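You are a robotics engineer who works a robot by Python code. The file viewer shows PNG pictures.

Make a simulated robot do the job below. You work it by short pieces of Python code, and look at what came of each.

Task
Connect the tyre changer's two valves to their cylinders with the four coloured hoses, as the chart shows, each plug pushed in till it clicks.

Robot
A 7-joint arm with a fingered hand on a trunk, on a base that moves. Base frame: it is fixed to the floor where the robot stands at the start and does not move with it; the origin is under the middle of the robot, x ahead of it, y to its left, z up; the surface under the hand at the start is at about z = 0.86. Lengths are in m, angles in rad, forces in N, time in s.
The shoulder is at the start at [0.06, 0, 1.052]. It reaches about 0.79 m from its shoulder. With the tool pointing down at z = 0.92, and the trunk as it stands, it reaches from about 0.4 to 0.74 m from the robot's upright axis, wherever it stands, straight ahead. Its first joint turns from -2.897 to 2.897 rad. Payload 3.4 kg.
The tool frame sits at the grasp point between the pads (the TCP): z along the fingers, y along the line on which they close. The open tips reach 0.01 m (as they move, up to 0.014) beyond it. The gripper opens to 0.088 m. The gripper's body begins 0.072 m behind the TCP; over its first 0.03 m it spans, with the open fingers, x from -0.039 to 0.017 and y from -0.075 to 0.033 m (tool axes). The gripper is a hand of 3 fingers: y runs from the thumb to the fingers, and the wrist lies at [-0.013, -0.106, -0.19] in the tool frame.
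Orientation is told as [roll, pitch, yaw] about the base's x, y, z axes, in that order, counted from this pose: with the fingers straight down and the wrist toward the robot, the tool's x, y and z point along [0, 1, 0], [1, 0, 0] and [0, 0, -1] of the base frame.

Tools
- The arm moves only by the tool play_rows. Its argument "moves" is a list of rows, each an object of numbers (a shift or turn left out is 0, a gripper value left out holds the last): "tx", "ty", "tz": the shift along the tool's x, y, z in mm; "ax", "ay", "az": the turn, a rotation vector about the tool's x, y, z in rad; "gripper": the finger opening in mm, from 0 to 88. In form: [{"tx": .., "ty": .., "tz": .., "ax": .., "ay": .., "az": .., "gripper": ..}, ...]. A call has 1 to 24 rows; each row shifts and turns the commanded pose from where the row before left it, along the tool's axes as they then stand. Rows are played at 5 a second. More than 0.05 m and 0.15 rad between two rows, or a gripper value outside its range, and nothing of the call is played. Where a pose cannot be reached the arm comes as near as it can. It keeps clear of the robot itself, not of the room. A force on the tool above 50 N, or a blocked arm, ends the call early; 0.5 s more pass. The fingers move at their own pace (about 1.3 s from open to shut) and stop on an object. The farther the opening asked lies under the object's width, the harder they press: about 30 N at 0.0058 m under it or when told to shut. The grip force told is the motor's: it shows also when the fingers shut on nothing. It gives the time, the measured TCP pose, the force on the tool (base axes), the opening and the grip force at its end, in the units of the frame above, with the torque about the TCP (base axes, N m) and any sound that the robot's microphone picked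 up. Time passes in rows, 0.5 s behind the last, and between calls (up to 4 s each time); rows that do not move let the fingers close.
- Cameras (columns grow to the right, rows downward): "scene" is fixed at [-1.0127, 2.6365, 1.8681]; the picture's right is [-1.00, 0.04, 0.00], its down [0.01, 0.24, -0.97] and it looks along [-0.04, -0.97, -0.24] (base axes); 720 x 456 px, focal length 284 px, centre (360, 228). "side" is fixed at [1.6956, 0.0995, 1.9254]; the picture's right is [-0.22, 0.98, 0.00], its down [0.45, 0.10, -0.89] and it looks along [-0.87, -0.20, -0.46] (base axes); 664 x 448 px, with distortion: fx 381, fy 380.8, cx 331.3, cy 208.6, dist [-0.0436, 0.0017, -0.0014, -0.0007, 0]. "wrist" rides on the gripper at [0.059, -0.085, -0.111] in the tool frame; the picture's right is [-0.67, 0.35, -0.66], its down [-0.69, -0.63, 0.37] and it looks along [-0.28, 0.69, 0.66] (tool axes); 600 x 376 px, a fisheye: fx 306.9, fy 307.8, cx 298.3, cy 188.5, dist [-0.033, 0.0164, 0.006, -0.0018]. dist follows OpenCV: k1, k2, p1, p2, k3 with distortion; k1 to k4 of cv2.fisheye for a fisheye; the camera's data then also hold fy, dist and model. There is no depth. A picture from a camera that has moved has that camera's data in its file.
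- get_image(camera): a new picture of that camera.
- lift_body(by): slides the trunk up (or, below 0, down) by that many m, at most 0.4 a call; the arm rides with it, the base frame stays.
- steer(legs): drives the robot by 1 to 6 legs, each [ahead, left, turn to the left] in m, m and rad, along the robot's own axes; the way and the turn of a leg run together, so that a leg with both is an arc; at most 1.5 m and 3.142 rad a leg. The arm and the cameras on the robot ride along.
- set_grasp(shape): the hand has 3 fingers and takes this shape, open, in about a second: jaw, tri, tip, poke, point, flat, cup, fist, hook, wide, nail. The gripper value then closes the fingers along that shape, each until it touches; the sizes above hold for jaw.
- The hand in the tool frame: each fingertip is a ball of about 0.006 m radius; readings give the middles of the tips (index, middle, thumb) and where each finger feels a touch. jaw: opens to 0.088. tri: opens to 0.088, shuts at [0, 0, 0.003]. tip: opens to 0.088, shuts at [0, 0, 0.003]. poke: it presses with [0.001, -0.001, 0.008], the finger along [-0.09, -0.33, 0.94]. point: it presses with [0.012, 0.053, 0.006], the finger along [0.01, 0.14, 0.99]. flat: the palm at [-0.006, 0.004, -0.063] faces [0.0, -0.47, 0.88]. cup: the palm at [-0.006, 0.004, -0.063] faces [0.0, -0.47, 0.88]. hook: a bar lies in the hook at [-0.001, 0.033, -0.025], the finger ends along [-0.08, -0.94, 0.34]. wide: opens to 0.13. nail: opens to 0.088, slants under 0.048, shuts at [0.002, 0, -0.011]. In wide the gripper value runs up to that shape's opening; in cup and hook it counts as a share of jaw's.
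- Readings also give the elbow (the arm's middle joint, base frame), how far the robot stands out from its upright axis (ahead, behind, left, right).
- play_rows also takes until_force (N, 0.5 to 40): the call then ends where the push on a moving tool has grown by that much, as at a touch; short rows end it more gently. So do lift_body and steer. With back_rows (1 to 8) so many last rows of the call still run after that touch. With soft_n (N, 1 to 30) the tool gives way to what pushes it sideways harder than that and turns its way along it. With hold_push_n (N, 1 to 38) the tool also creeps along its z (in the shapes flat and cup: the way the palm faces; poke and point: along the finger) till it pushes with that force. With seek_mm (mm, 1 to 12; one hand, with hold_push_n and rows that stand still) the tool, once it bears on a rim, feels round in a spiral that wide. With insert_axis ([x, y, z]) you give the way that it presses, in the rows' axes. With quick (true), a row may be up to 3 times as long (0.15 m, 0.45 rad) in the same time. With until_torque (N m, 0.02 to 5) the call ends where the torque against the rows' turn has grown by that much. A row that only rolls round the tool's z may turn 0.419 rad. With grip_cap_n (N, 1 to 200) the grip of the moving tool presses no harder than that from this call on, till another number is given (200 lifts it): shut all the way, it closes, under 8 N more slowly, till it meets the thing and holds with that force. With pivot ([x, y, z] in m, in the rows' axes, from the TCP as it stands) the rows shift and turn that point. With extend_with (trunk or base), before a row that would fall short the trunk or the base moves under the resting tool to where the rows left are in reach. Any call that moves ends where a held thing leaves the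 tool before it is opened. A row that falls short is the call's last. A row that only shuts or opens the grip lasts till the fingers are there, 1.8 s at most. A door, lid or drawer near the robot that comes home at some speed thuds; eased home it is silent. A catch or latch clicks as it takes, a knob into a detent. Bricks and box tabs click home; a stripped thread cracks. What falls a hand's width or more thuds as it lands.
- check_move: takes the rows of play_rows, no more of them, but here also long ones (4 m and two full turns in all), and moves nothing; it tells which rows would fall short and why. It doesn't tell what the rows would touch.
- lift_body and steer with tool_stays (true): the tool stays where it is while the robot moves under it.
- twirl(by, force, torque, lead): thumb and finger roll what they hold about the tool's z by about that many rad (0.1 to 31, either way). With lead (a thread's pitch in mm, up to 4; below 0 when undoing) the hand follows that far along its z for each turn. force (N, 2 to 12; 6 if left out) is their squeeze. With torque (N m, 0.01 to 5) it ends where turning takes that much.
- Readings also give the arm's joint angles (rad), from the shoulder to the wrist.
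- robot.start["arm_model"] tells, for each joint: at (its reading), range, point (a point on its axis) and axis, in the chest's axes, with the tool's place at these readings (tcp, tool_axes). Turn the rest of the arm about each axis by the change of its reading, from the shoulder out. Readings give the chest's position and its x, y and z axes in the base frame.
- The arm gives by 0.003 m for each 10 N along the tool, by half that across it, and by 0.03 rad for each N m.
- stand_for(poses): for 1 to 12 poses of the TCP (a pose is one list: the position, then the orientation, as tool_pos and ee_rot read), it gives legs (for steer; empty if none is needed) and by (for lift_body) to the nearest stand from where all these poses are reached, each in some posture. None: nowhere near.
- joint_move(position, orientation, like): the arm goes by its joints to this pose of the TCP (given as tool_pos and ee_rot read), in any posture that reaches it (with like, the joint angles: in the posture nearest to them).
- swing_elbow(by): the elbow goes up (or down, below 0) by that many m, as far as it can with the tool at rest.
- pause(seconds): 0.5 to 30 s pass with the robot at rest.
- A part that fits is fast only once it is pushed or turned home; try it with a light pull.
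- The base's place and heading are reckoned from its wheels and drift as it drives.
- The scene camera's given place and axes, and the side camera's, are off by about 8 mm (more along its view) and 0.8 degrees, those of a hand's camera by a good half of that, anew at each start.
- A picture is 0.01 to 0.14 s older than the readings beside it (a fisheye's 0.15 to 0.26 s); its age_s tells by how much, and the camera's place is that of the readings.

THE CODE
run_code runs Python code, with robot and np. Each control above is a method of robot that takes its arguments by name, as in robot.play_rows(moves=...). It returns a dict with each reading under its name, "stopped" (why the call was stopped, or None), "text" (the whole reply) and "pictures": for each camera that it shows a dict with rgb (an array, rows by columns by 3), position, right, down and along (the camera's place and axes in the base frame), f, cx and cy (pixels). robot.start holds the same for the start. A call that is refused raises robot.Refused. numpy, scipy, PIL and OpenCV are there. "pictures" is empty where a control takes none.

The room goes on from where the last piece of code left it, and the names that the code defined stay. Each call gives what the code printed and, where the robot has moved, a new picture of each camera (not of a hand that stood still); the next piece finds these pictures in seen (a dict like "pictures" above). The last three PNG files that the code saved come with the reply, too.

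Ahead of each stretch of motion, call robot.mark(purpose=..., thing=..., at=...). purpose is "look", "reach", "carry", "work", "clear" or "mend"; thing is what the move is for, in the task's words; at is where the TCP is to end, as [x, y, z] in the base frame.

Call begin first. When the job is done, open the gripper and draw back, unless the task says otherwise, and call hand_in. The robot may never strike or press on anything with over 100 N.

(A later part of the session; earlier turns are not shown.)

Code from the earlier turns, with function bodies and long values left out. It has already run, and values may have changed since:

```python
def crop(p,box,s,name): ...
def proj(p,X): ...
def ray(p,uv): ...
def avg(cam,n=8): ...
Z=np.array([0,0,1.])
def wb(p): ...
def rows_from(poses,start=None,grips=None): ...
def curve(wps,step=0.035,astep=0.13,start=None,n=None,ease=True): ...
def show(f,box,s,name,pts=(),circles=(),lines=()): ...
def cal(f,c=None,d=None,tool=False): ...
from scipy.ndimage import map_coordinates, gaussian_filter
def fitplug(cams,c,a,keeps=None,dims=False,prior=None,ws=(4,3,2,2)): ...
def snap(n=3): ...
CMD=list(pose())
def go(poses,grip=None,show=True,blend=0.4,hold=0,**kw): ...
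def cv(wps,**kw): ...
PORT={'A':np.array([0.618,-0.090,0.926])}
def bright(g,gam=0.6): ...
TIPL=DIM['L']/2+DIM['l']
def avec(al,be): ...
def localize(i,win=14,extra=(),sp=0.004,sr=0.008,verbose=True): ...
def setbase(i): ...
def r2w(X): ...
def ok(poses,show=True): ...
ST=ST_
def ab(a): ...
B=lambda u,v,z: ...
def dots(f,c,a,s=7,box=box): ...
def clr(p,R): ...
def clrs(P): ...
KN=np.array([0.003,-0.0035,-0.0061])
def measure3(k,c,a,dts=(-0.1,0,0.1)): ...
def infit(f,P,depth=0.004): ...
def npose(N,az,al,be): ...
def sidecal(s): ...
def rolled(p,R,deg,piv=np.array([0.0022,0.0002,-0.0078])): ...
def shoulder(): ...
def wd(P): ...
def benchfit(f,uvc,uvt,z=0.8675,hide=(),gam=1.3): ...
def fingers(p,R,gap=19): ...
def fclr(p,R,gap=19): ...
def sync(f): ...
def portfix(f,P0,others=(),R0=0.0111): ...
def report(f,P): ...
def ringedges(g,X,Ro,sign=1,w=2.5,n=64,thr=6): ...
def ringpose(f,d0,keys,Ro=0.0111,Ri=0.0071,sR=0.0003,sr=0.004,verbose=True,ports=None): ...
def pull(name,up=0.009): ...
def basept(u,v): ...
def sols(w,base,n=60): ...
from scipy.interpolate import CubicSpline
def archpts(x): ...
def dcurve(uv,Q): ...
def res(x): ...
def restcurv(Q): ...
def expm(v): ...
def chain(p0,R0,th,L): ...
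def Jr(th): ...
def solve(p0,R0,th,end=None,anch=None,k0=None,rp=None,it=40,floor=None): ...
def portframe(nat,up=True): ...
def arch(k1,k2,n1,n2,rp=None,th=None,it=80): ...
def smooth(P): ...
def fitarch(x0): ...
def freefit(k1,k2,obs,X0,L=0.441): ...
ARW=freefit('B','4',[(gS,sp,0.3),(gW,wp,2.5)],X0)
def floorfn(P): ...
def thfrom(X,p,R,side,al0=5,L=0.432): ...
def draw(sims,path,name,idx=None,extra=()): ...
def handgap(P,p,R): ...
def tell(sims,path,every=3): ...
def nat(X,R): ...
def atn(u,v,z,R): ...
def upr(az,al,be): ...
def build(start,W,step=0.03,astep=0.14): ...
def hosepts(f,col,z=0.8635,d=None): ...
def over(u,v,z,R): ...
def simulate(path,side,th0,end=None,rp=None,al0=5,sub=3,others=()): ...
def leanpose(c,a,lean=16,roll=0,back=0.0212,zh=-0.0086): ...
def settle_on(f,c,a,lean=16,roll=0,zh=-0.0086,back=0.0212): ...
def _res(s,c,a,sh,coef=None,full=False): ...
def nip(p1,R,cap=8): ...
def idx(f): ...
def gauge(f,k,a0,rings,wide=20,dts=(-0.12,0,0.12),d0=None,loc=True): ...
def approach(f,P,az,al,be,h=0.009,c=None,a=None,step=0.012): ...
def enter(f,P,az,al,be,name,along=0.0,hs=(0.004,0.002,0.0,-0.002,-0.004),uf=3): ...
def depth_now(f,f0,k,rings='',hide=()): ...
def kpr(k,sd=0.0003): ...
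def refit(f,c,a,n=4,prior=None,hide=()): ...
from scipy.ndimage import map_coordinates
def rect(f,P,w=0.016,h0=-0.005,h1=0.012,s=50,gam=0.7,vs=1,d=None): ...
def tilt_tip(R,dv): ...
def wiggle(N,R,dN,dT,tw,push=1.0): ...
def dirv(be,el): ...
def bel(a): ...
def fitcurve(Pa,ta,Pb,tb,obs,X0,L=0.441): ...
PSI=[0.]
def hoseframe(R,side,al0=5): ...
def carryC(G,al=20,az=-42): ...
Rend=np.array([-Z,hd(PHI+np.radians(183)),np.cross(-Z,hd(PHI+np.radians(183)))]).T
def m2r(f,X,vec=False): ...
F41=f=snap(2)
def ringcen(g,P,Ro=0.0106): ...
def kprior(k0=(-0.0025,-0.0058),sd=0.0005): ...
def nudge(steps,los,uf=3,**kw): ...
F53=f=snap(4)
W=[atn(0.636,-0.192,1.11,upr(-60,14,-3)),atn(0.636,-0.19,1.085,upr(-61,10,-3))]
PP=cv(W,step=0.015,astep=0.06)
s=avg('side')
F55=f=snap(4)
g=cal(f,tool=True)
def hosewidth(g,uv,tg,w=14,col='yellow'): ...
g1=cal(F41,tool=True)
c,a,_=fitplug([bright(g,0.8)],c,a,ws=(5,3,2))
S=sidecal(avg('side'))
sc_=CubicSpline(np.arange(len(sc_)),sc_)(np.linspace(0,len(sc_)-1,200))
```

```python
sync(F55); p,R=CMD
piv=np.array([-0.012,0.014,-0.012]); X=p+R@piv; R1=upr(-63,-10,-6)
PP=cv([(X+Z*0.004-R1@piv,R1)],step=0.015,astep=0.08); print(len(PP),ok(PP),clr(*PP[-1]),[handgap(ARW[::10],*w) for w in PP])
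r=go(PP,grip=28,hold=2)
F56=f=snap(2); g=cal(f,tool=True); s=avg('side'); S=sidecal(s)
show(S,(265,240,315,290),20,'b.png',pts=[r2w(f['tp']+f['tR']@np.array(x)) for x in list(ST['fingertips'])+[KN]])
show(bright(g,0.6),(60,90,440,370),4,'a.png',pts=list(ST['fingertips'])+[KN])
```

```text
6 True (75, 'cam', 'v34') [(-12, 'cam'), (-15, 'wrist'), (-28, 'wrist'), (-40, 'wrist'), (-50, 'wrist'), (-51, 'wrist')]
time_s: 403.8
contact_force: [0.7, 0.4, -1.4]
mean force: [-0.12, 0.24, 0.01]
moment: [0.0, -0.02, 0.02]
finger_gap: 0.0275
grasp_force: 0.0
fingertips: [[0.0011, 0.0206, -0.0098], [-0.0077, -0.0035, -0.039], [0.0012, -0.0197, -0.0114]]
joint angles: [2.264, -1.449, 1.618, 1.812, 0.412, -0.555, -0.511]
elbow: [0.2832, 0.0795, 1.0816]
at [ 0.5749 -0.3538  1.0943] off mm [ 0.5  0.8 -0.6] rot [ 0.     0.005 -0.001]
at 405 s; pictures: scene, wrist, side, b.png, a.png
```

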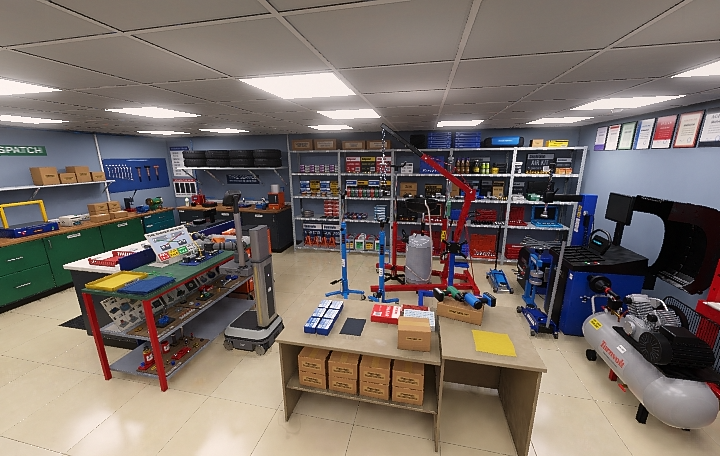

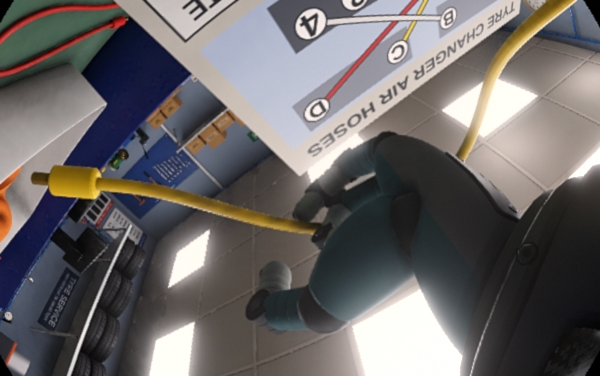

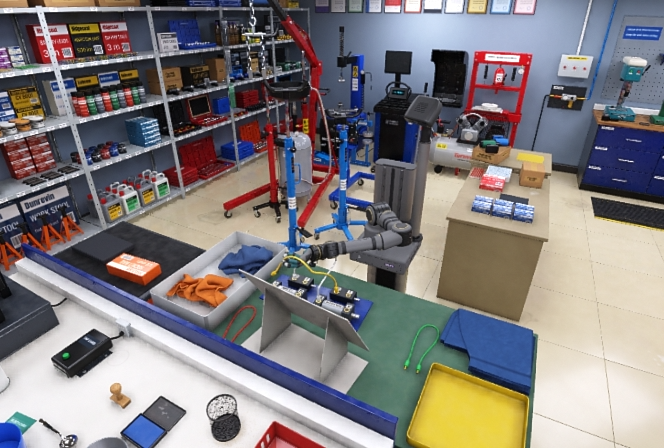

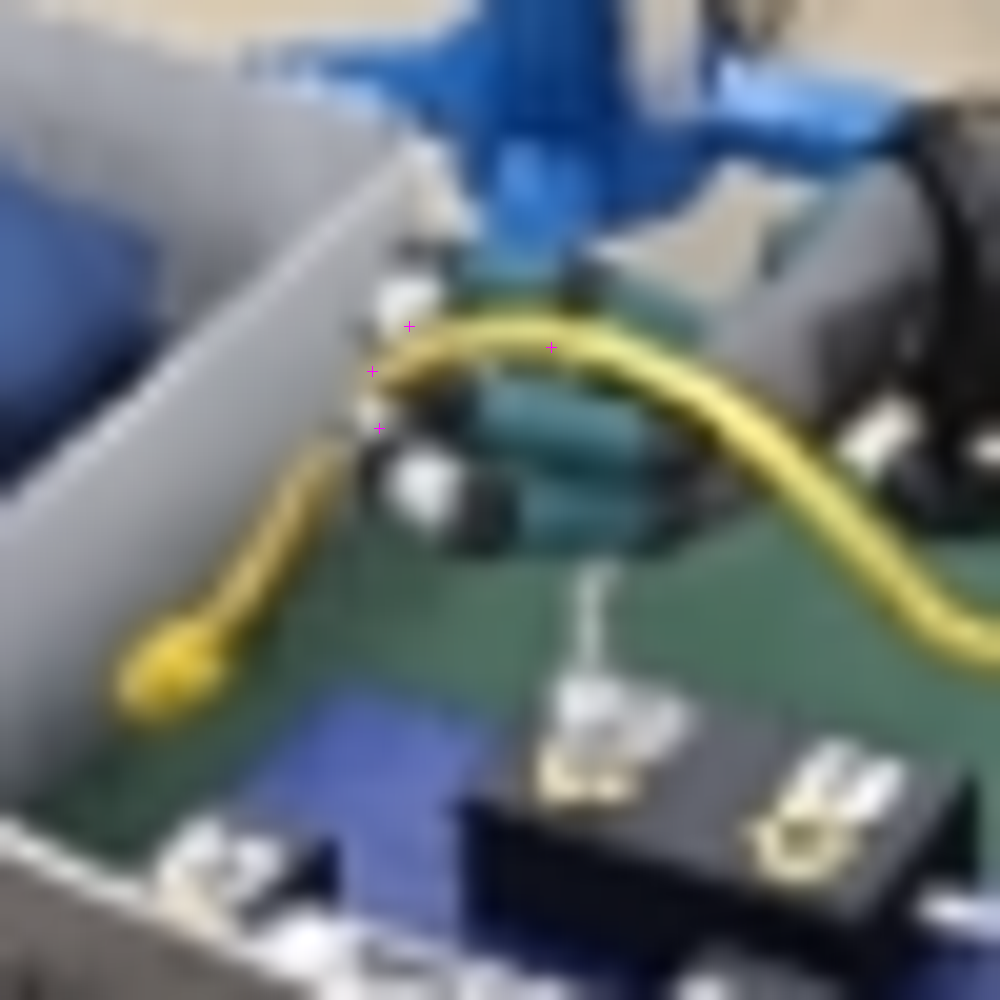

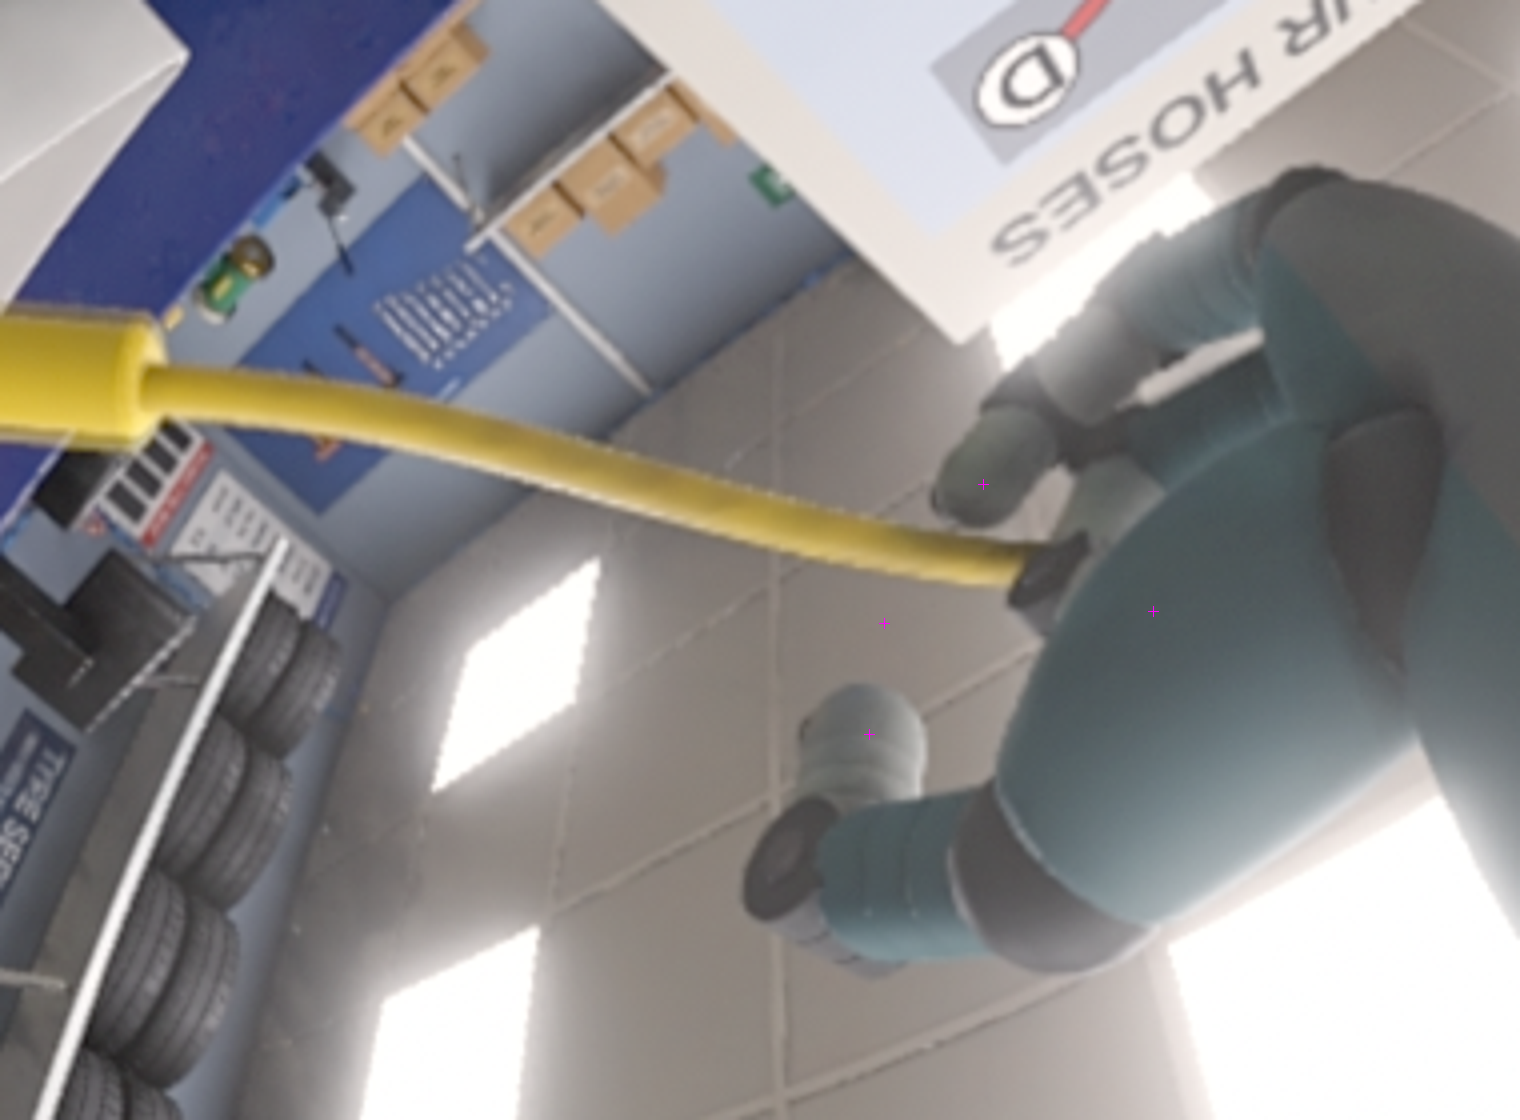

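```python
sc_=np.array([(800,480),(700,395),(600,350),(520,330),(440,350),(390,385),(320,465),(260,560),(210,640)])/20+[264.5,239.5]
sc_=CubicSpline(np.arange(len(sc_)),sc_)(np.linspace(0,len(sc_)-1,200))
for q in ((1010,567),(950,558),(880,541),(800,522),(700,492)):
    q=np.array(q)/4+[59.6,89.6]; rg=np.arange(0.12,0.24,0.0005); Xt=g['position']+rg[:,None]*ray(g,q); Xw=np.array([r2w(f['tp']+f['tR']@x) for x in Xt]); D=dcurve(sc_,proj(S,Xw)); j=D.argmin()
    print(q,'range %.0f'%(rg[j]*1e3),np.round(Xt[j]*1e3,1))
p,R=CMD
r=go([(p,R)]*2,grip=[14,0],grip_cap_n=5,hold=3,blend=0,show=False); print(r['finger_gap'],r['grasp_force'],r['fingertips'],r.get('touch'))
F57=f=snap(2); g=cal(f,tool=True); s=avg('side'); S=sidecal(s)
show(S,(265,240,315,290),20,'b.png',pts=[r2w(f['tp']+f['tR']@np.array(x)) for x in list(ST['fingertips'])+[KN]])
show(bright(g,0.6),(60,90,440,370),4,'a.png',pts=list(ST['fingertips'])+[KN])
```

```text
[312.1  231.35] range 154 [ -6.2  11.6 -12. ]
[297.1 229.1] range 152 [ 0.3  8.8 -8.7]
[279.6  224.85] range 150 [ 8.   6.2 -4.9]
[259.6 220.1] range 149 [16.7  3.1 -0.9]
[234.6 212.6] range 147 [28.  -0.7  3.3]
at [ 0.575  -0.3536  1.0942] off mm [ 0.4  0.6 -0.4] rot [ 0.001  0.003 -0.   ]
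0.0008 4.7 [[0.004, 0.0049, -0.0102], [-0.0072, -0.0031, -0.0448], [0.0026, -0.0098, -0.0107]] None
at 408 s; pictures: scene, wrist, side, b.png, a.png
```

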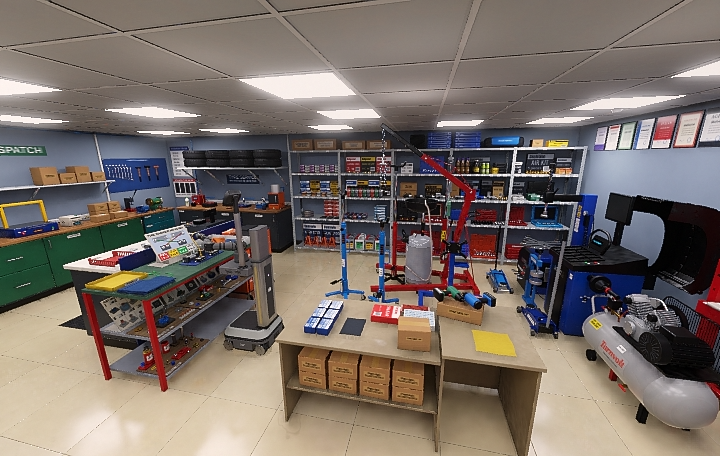

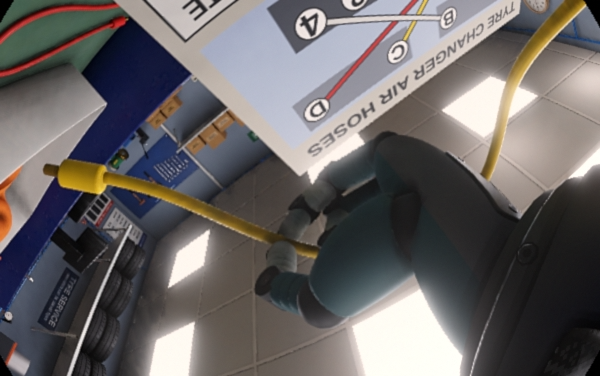

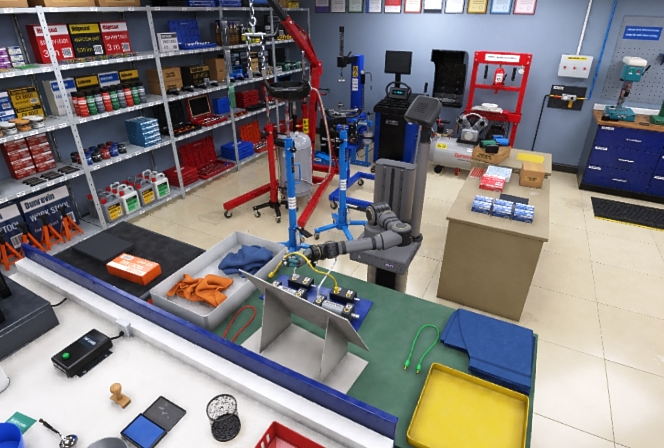

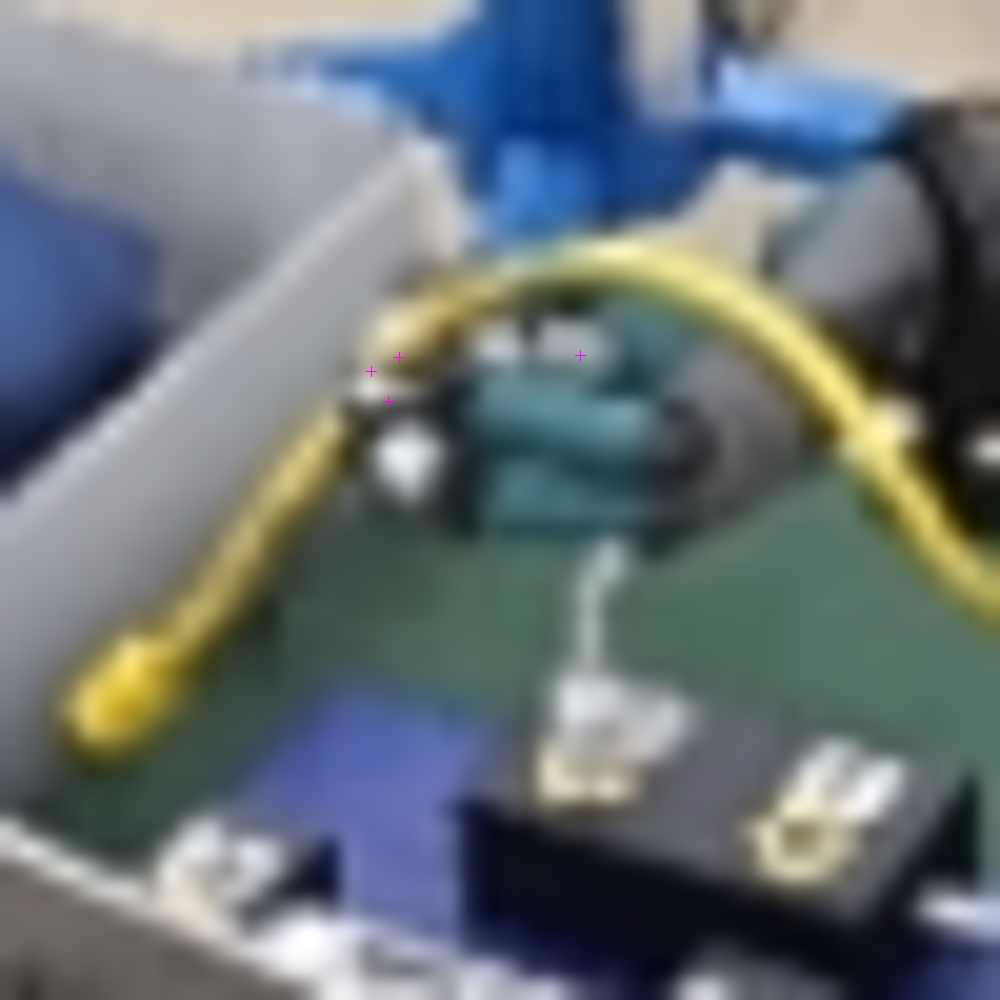

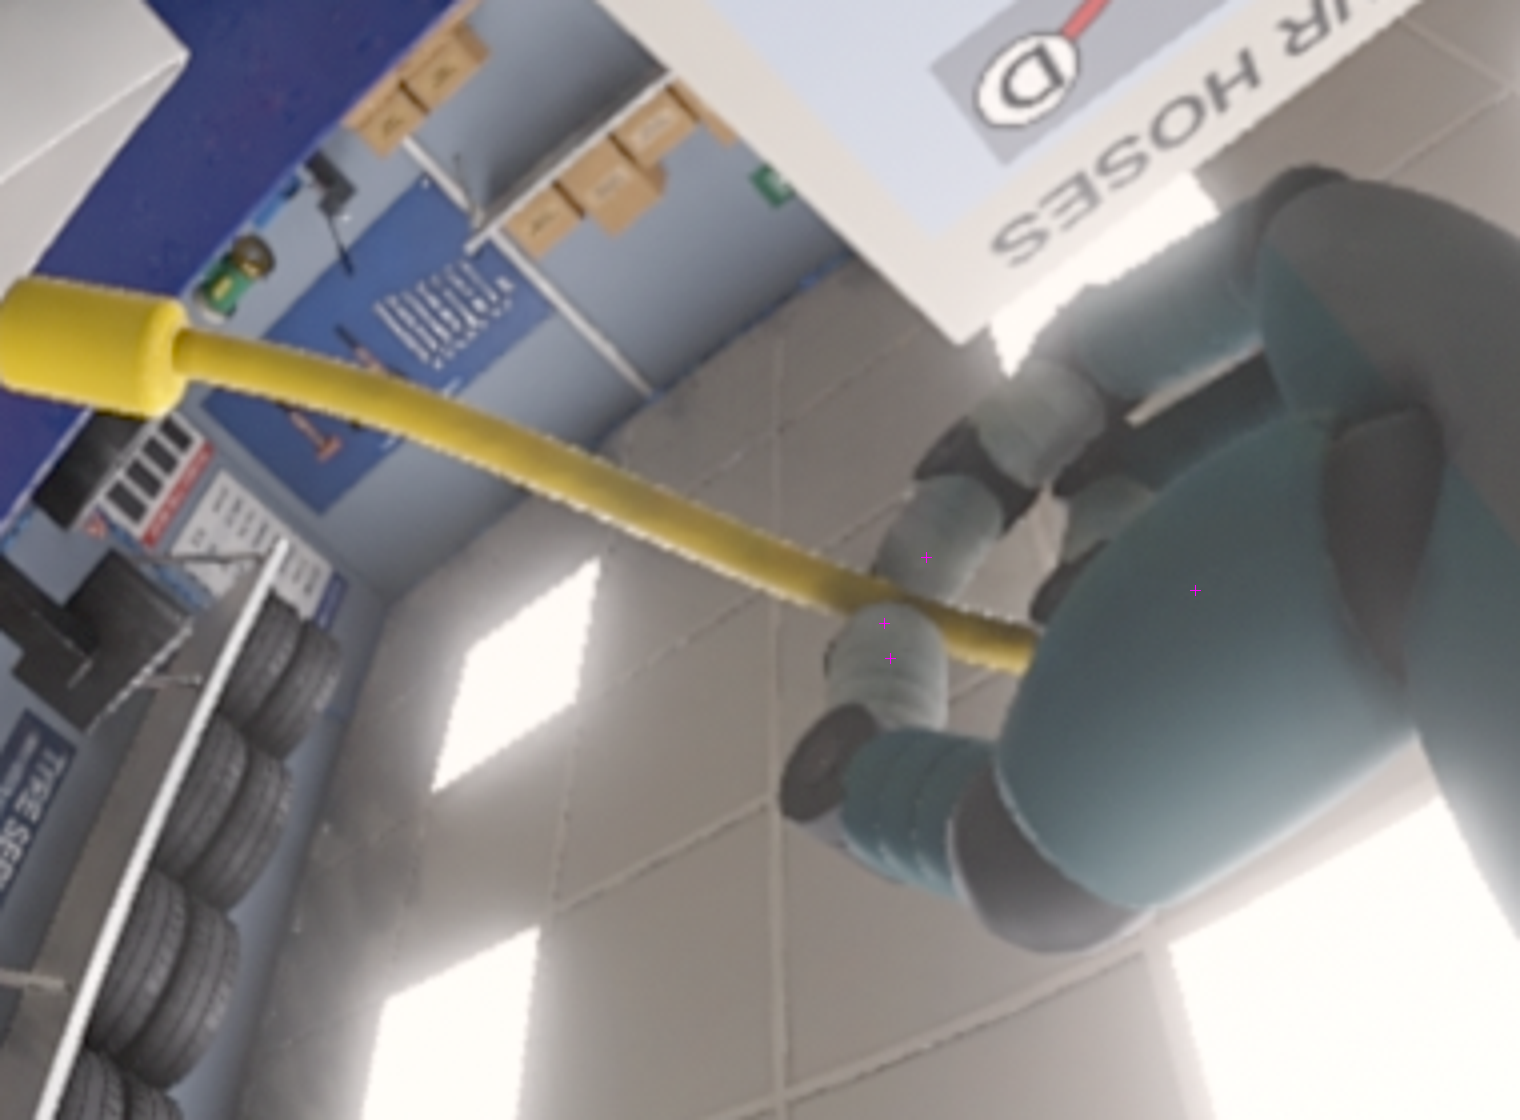

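```python
sync(F57); p,R=CMD
far=atn(0.672,-0.25,1.21,upr(-60,-5,-6))
W=[atn(0.665,-0.215,1.15,upr(-55,10,-6)),atn(0.648,-0.165,1.08,upr(-46,26,-8)),atn(0.632,-0.142,1.004,upr(-42,30,-10))]
PP=curve(W,start=far,step=0.03); print(wd([far]+PP),clr(*far))
print(robot.check_move(moves=rows_from([far]+W,tuple(CMD)))['text'][:200])
end=npose(B(0.628,-0.14,0.97),-42,30,-10)
N=r2w(far[0]+far[1]@KN); P2=PORT['2']+Z*0.025
X=np.array([N,N-far[1]@avec(45,-10)*0.035,N+(P2-N)*0.2+Z*0.06,N+(P2-N)*0.5+Z*0.045,N+(P2-N)*0.8+Z*0.03,P2+Z*0.02,P2])
path=[far]+PP+[end]
for side,psi in ((-1,-25),(-1,20)):
    PSI[0]=psi
    th0=thfrom(X,far[0],far[1],side,al0=28)
    sims=simulate(path,side,th0,end=(P2,Rend,np.array([0.3,0.3,0.3])),al0=28,sub=2)
    tell(sims,path,2); print(np.round([wb(q) for q in sims[-1][0][::3]],3))
    if psi==-25: draw(sims,path,'a.png',extra=[ARW])
```

```text
[470, 466, 459, 451, 443, 434, 427, 418, 408, 398, 394] (157, 'fing', 'chart')
every row is in reach
fingertips at the last pose, as now bent (base frame): [[0.581, -0.294, 1.005], [0.558, -0.275, 1.032], [0.567, -0.301, 1.004]]
0:(67,5|-1b) 2:(67,5|-1b) 4:(68,6|-1b) 6:(68,6|-1b) 8:(68,7|-6b) 10:(69,6|-4f) 11:(70,6|-4f)
free plug [ 0.517 -0.026  0.922] bearing -118 el -86
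[[ 0.628 -0.14   0.97 ]
 [ 0.602 -0.101  0.996]
 [ 0.619 -0.047  1.011]
 [ 0.647  0.     1.031]
 [ 0.633  0.053  1.037]
 [ 0.58   0.05   1.019]
 [ 0.542  0.012  0.995]
 [ 0.519 -0.021  0.953]]
0:(71,3|-1b) 2:(71,3|-1b) 4:(72,3|-1b) 6:(73,2|-1b) 8:(72,4|-1b) 10:(70,4|-8b) 11:(70,6|-16b)
free plug [ 0.518 -0.03   0.92 ] bearing -98 el -85
[[ 0.628 -0.14   0.97 ]
 [ 0.596 -0.106  1.001]
 [ 0.6   -0.057  1.034]
 [ 0.62  -0.012  1.066]
 [ 0.61   0.041  1.068]
 [ 0.568  0.043  1.03 ]
 [ 0.538  0.008  0.995]
 [ 0.519 -0.025  0.951]]
at 408 s; pictures: scene, wrist, side, a.png
```

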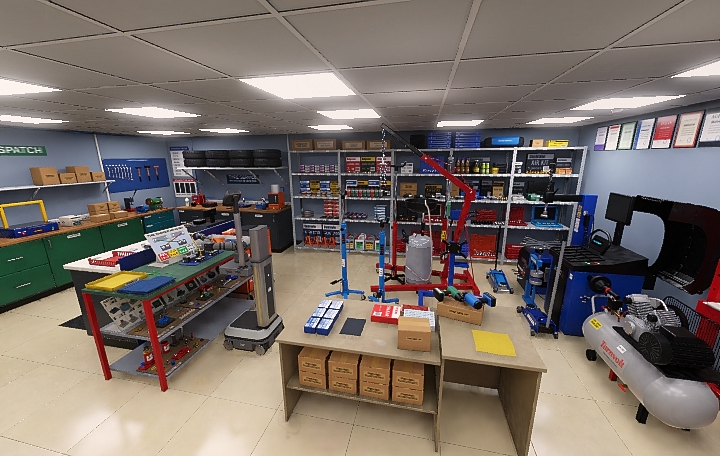

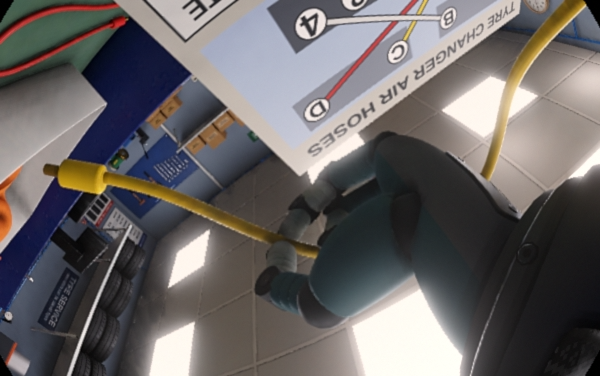

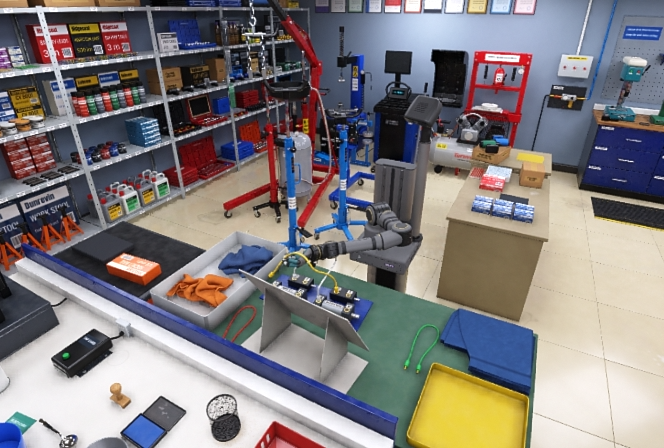

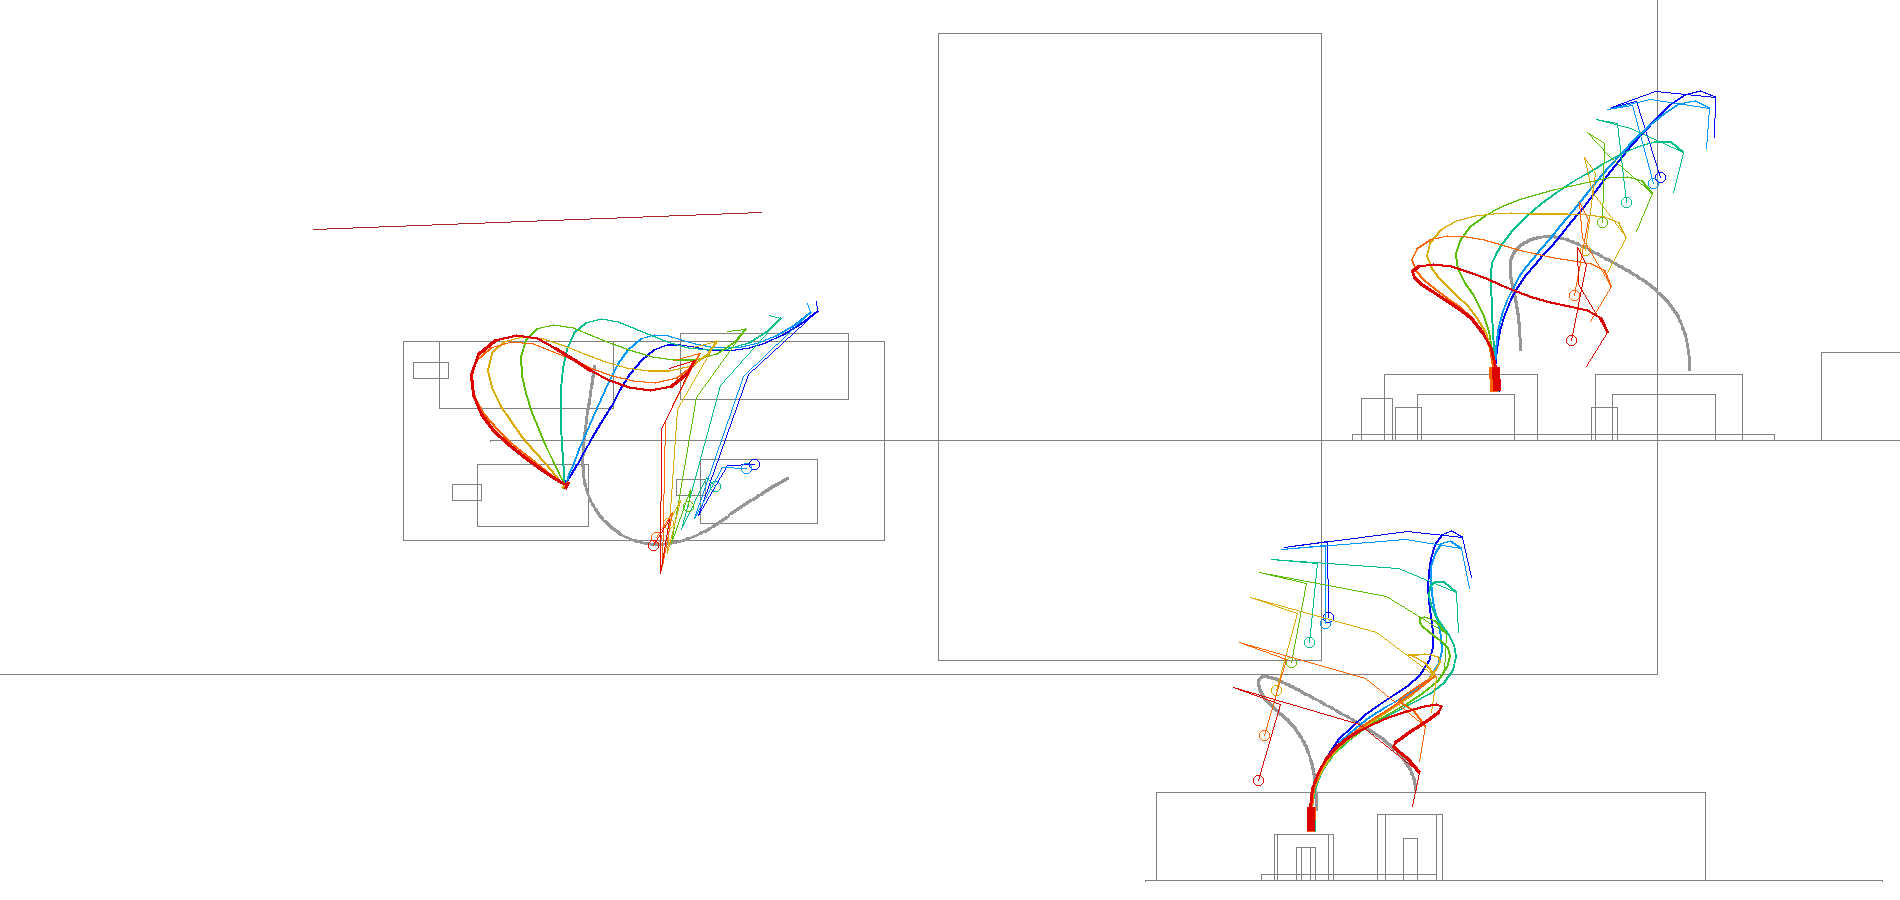

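```python
sync(F57)
W=[atn(0.632,-0.185,1.13,upr(-60,8,-4)),atn(0.58,-0.168,1.16,upr(-66,16,-2)),atn(0.485,-0.14,1.16,upr(-84,18,0)),atn(0.425,-0.065,1.13,upr(-98,20,0)),atn(0.415,0.02,1.075,upr(-106,22,0))]
PP=cv(W,step=0.032,astep=0.12); print(len(PP),ok(PP),min(wd(PP)),[handgap(ARW[::10],*w)[0] for w in PP])
print([round(np.linalg.norm(r2w(p_+R_@KN)-P2),3) for p_,R_ in PP])
robot.mark(purpose='mend',thing='yellow hose back to the bench for a new grip',at=[float(x) for x in PP[-1][0]])
r=go(PP,hold=1)
F58=f=snap(2); s=avg('side'); crop(s,(280,200,420,330),8,'b.png')
```

```text
16 True 349 [-42, -7, -4, 19, 37, 50, 66, 86, 89, 81, 71, 65, 66, 72, 82, 89]
[np.float64(0.265), np.float64(0.272), np.float64(0.279), np.float64(0.283), np.float64(0.281), np.float64(0.272), np.float64(0.266), np.float64(0.262), np.float64(0.257), np.float64(0.248), np.float64(0.237), np.float64(0.225), np.float64(0.212), np.float64(0.199), np.float64(0.188), np.float64(0.182)]
time_s: 411.9
contact_force: [0.3, -0.7, -0.3]
moment: [0.0, 0.01, 0.0]
finger_gap: 0.0008
grasp_force: 4.7
fingertips: [[0.004, 0.0049, -0.0102], [-0.0067, -0.0022, -0.0484], [0.0026, -0.0098, -0.0107]]
joint angles: [1.395, -1.225, 1.457, 1.876, -0.009, 1.042, 0.056]
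elbow: [0.1066, 0.1998, 1.1442]
at [ 0.408  -0.0975  1.0751] off mm [-0.4 -3.3 -0.4] rot [-0.001 -0.003  0.005]
at 412 s; pictures: scene, wrist, side, b.png
```

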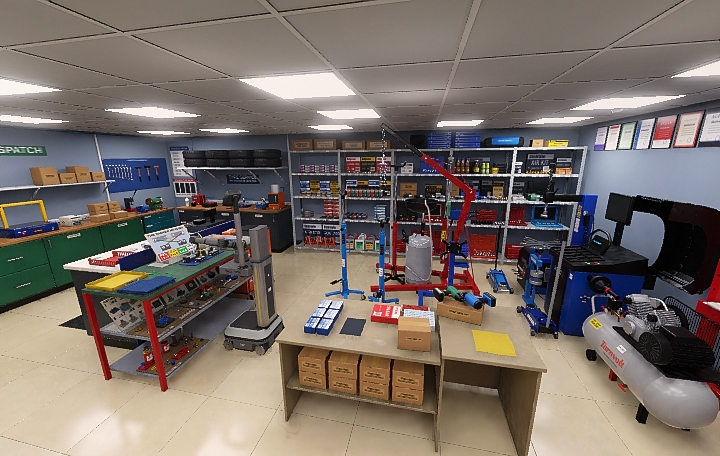

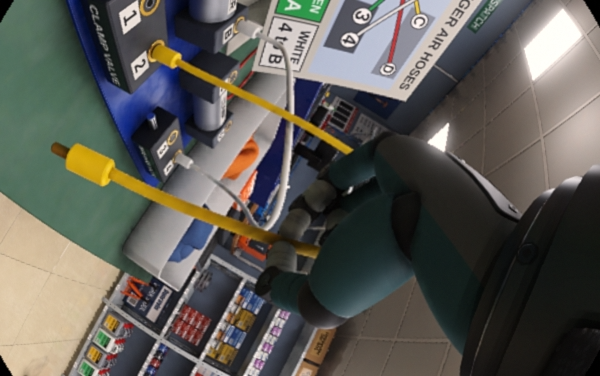

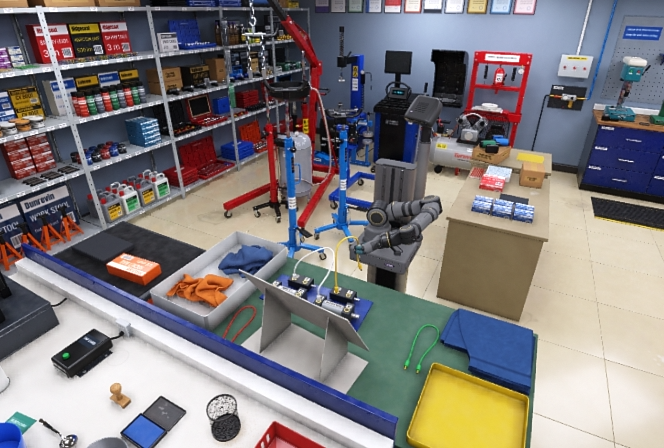

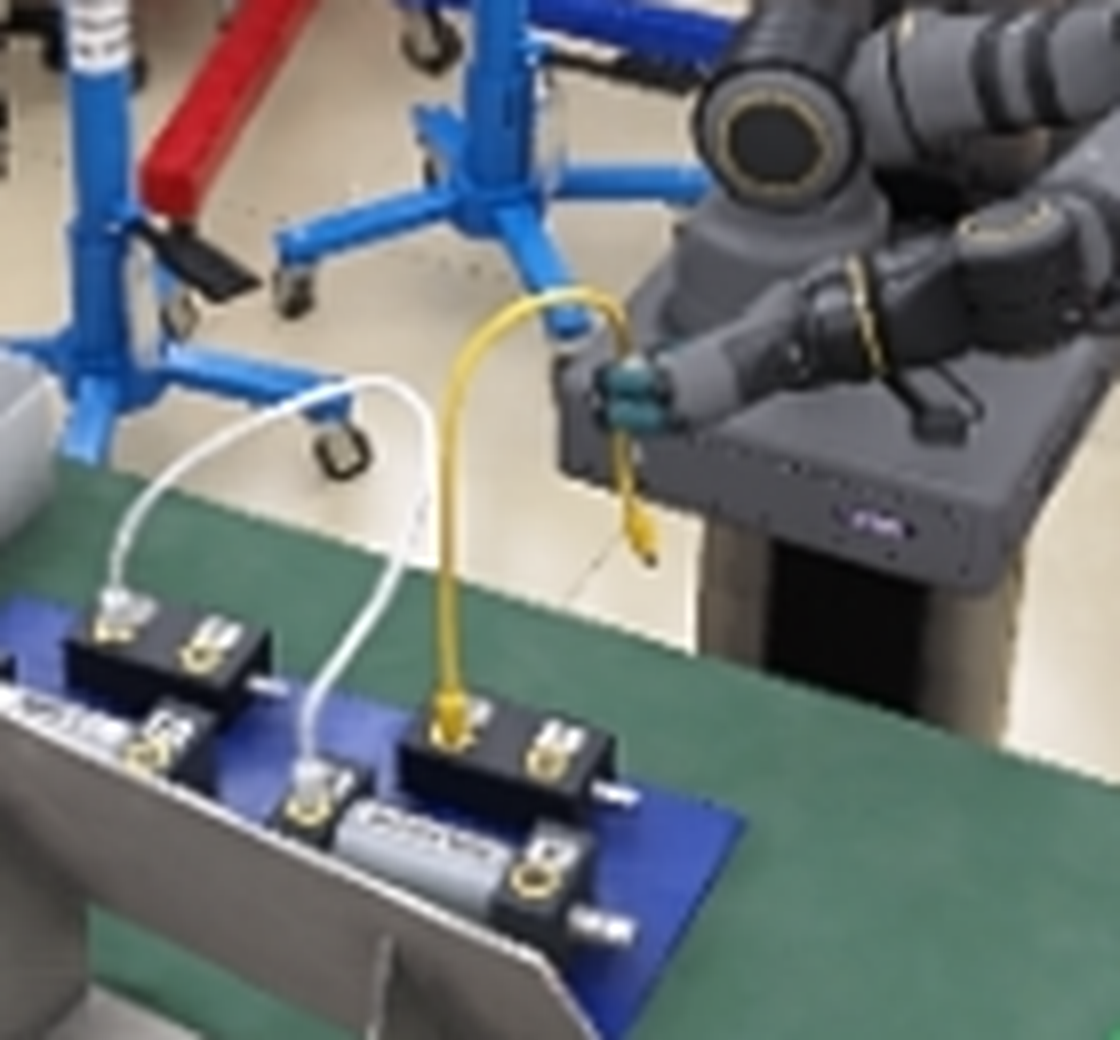

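```python
F59=f=snap(3); g=cal(f,tool=True); d=localize(idx(f))
def farplug(f,uvc,uvt,rg):
    g=cal(f,tool=True); c=g['position']+ray(g,np.array(uvc,float))*rg; a=(g['position']+ray(g,np.array(uvt,float))*(rg+0.012))-c; a/=np.linalg.norm(a)
    c,a,_=fitplug([bright(g,0.8)],c,a,ws=(5,3,2)); C=r2w(f['tp']+f['tR']@c); A=f['tR']@a
    print('tool',np.round(c*1e3,1),ab(a),'bench',np.round(wb(C),3),np.round(wb(A),2),'tip',np.round(wb(C+A*TIPL),4),'from nails %.1f'%(np.linalg.norm(c-KN)*1e3)); return c,a
c,a=farplug(f,(90,164),(55,148),0.15)
print('nails',np.round(wb(r2w(f['tp']+f['tR']@KN)),4))
dots(f,c,a,5,(30,110,360,310)).save('a.png')
for al in (20,24,28):
    T=atn(0.412,0.02,0.905,upr(-98,al,0)); print(al,clr(*T),wd([T]),ok([T]))
```

```text
localized 145 inl 145 med px 0.1 dev [-1.2  2.3 -0.5 -1.3  1.1  0.1] sd [0.7 1.  0.6 1.4 1.3 3. ] extra []
fit n [57] rms px 0.22 sd mm/mrad [ 0.2  0.2  0.6  8.2 15.4]
tool [ 98.  -23.   31.4] [ 12.3 -16.5] bench [0.397 0.023 0.972] [-0.23  0.23 -0.95] tip [0.3915 0.0287 0.9488] from nails 104.0
nails [0.4154 0.0169 1.0746]
20 (10, 'cam', 'bench') [364] True
24 (19, 'cam', 'bench') [357] True
28 (25, 'fing', 'v12') [351] True
at 412 s; pictures: scene, wrist, side, a.png
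```

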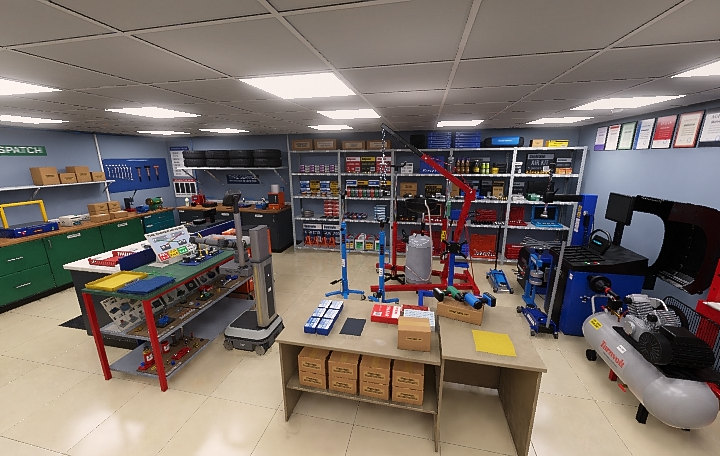

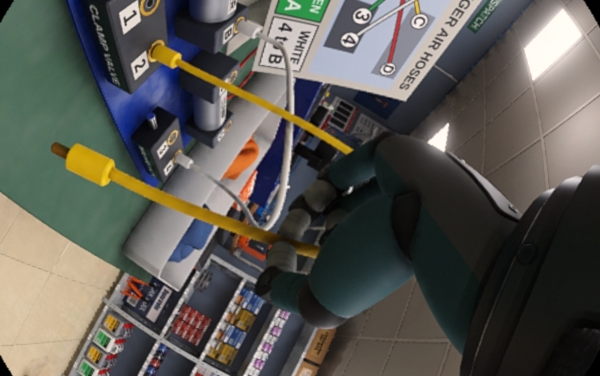

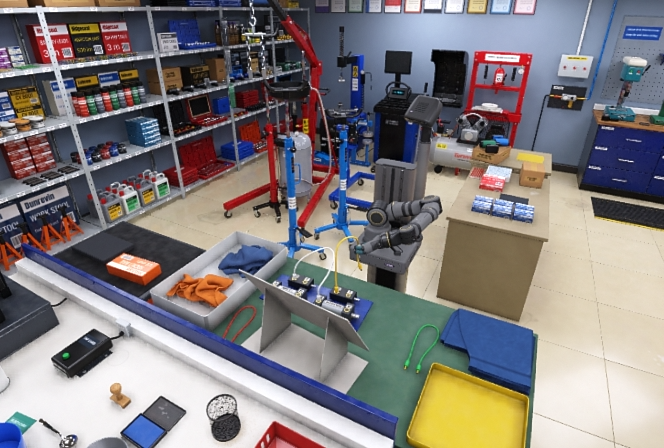

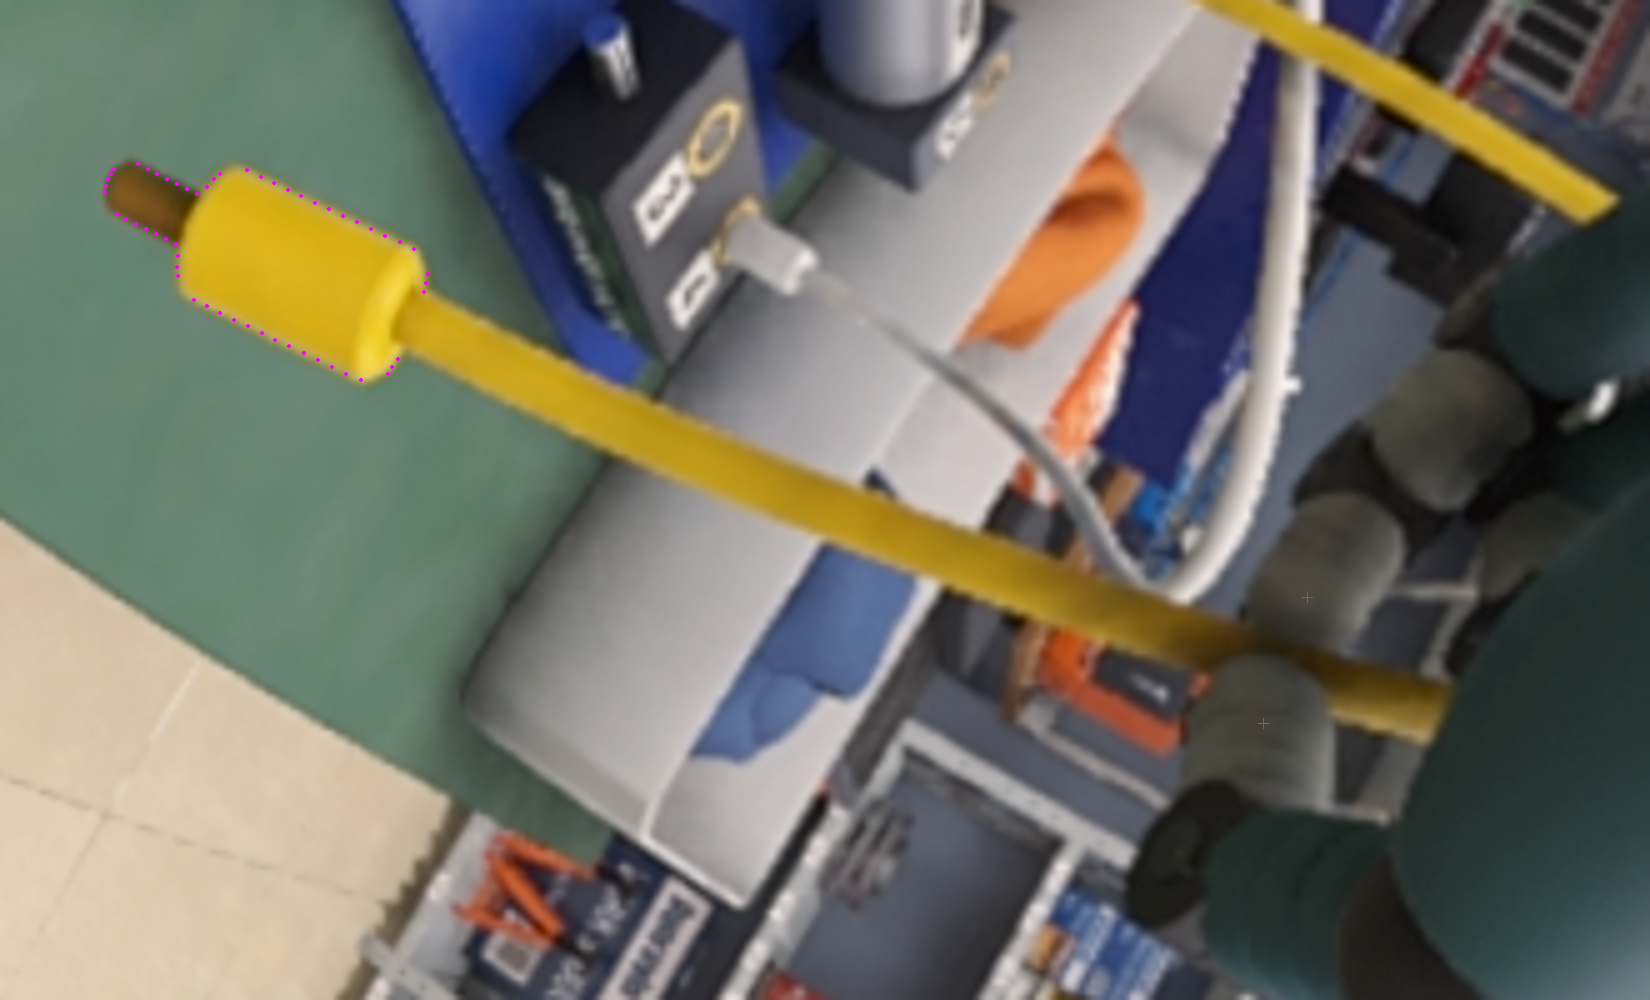

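```python
sync(F59); setbase(idx(F59))
T=atn(0.424,0.02,0.9885,upr(-100,22,-6))
PP=cv([T],step=0.025,astep=0.08); print(len(PP),ok(PP))
robot.mark(purpose='mend',thing='new grip behind the yellow plug',at=[float(x) for x in atn(0.415,0.025,0.905,upr(-100,24,0))[0]])
r=go(PP,hold=1,show=False)
F60=f=snap(2); d=localize(idx(f))
c,a,_=fitplug([bright(cal(f,tool=True),0.8)],c,a,ws=(10,6,3,2)); C=r2w(f['tp']+f['tR']@c); A=f['tR']@a
print('tool',np.round(c*1e3,1),ab(a),np.round(wb(A),2),'tip',np.round(wb(C+A*TIPL),4),'nails',np.round(wb(r2w(f['tp']+f['tR']@KN)),4),'from nails %.1f'%(np.linalg.norm(c-KN)*1e3))
dots(f,c,a,5,(30,110,360,310)).save('a.png')
```

```text
5 True
at [ 0.4137 -0.0983  0.9894] off mm [-2.5  0.   0.1] rot [-0.005  0.001 -0.004]
localized 263 inl 263 med px 0.1 dev [ 0.9  1.9  1.2 -2.9  0.3  0.3] sd [0.4 0.5 0.4 1.  1.  1.7] extra []
code14:49: RuntimeWarning: invalid value encountered in scalar divide
  print('fit n',[len(e) for e in E],'rms px',round(np.sqrt(2*s.cost/len(s.fun))*.4,2),'sd mm/mrad',np.round(sd*1000,1))
fit n [0] rms px nan sd mm/mrad [1000000. 1000000. 1000000. 1000000. 1000000.]
tool [103.9 -76.6 -54.3] [-75.8 -30. ] [-0.31  0.95  0.06] tip [0.3687 0.1374 0.9068] nails [0.4216 0.0194 0.9885] from nails 133.6
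at 414 s; pictures: scene, wrist, side, a.png
```

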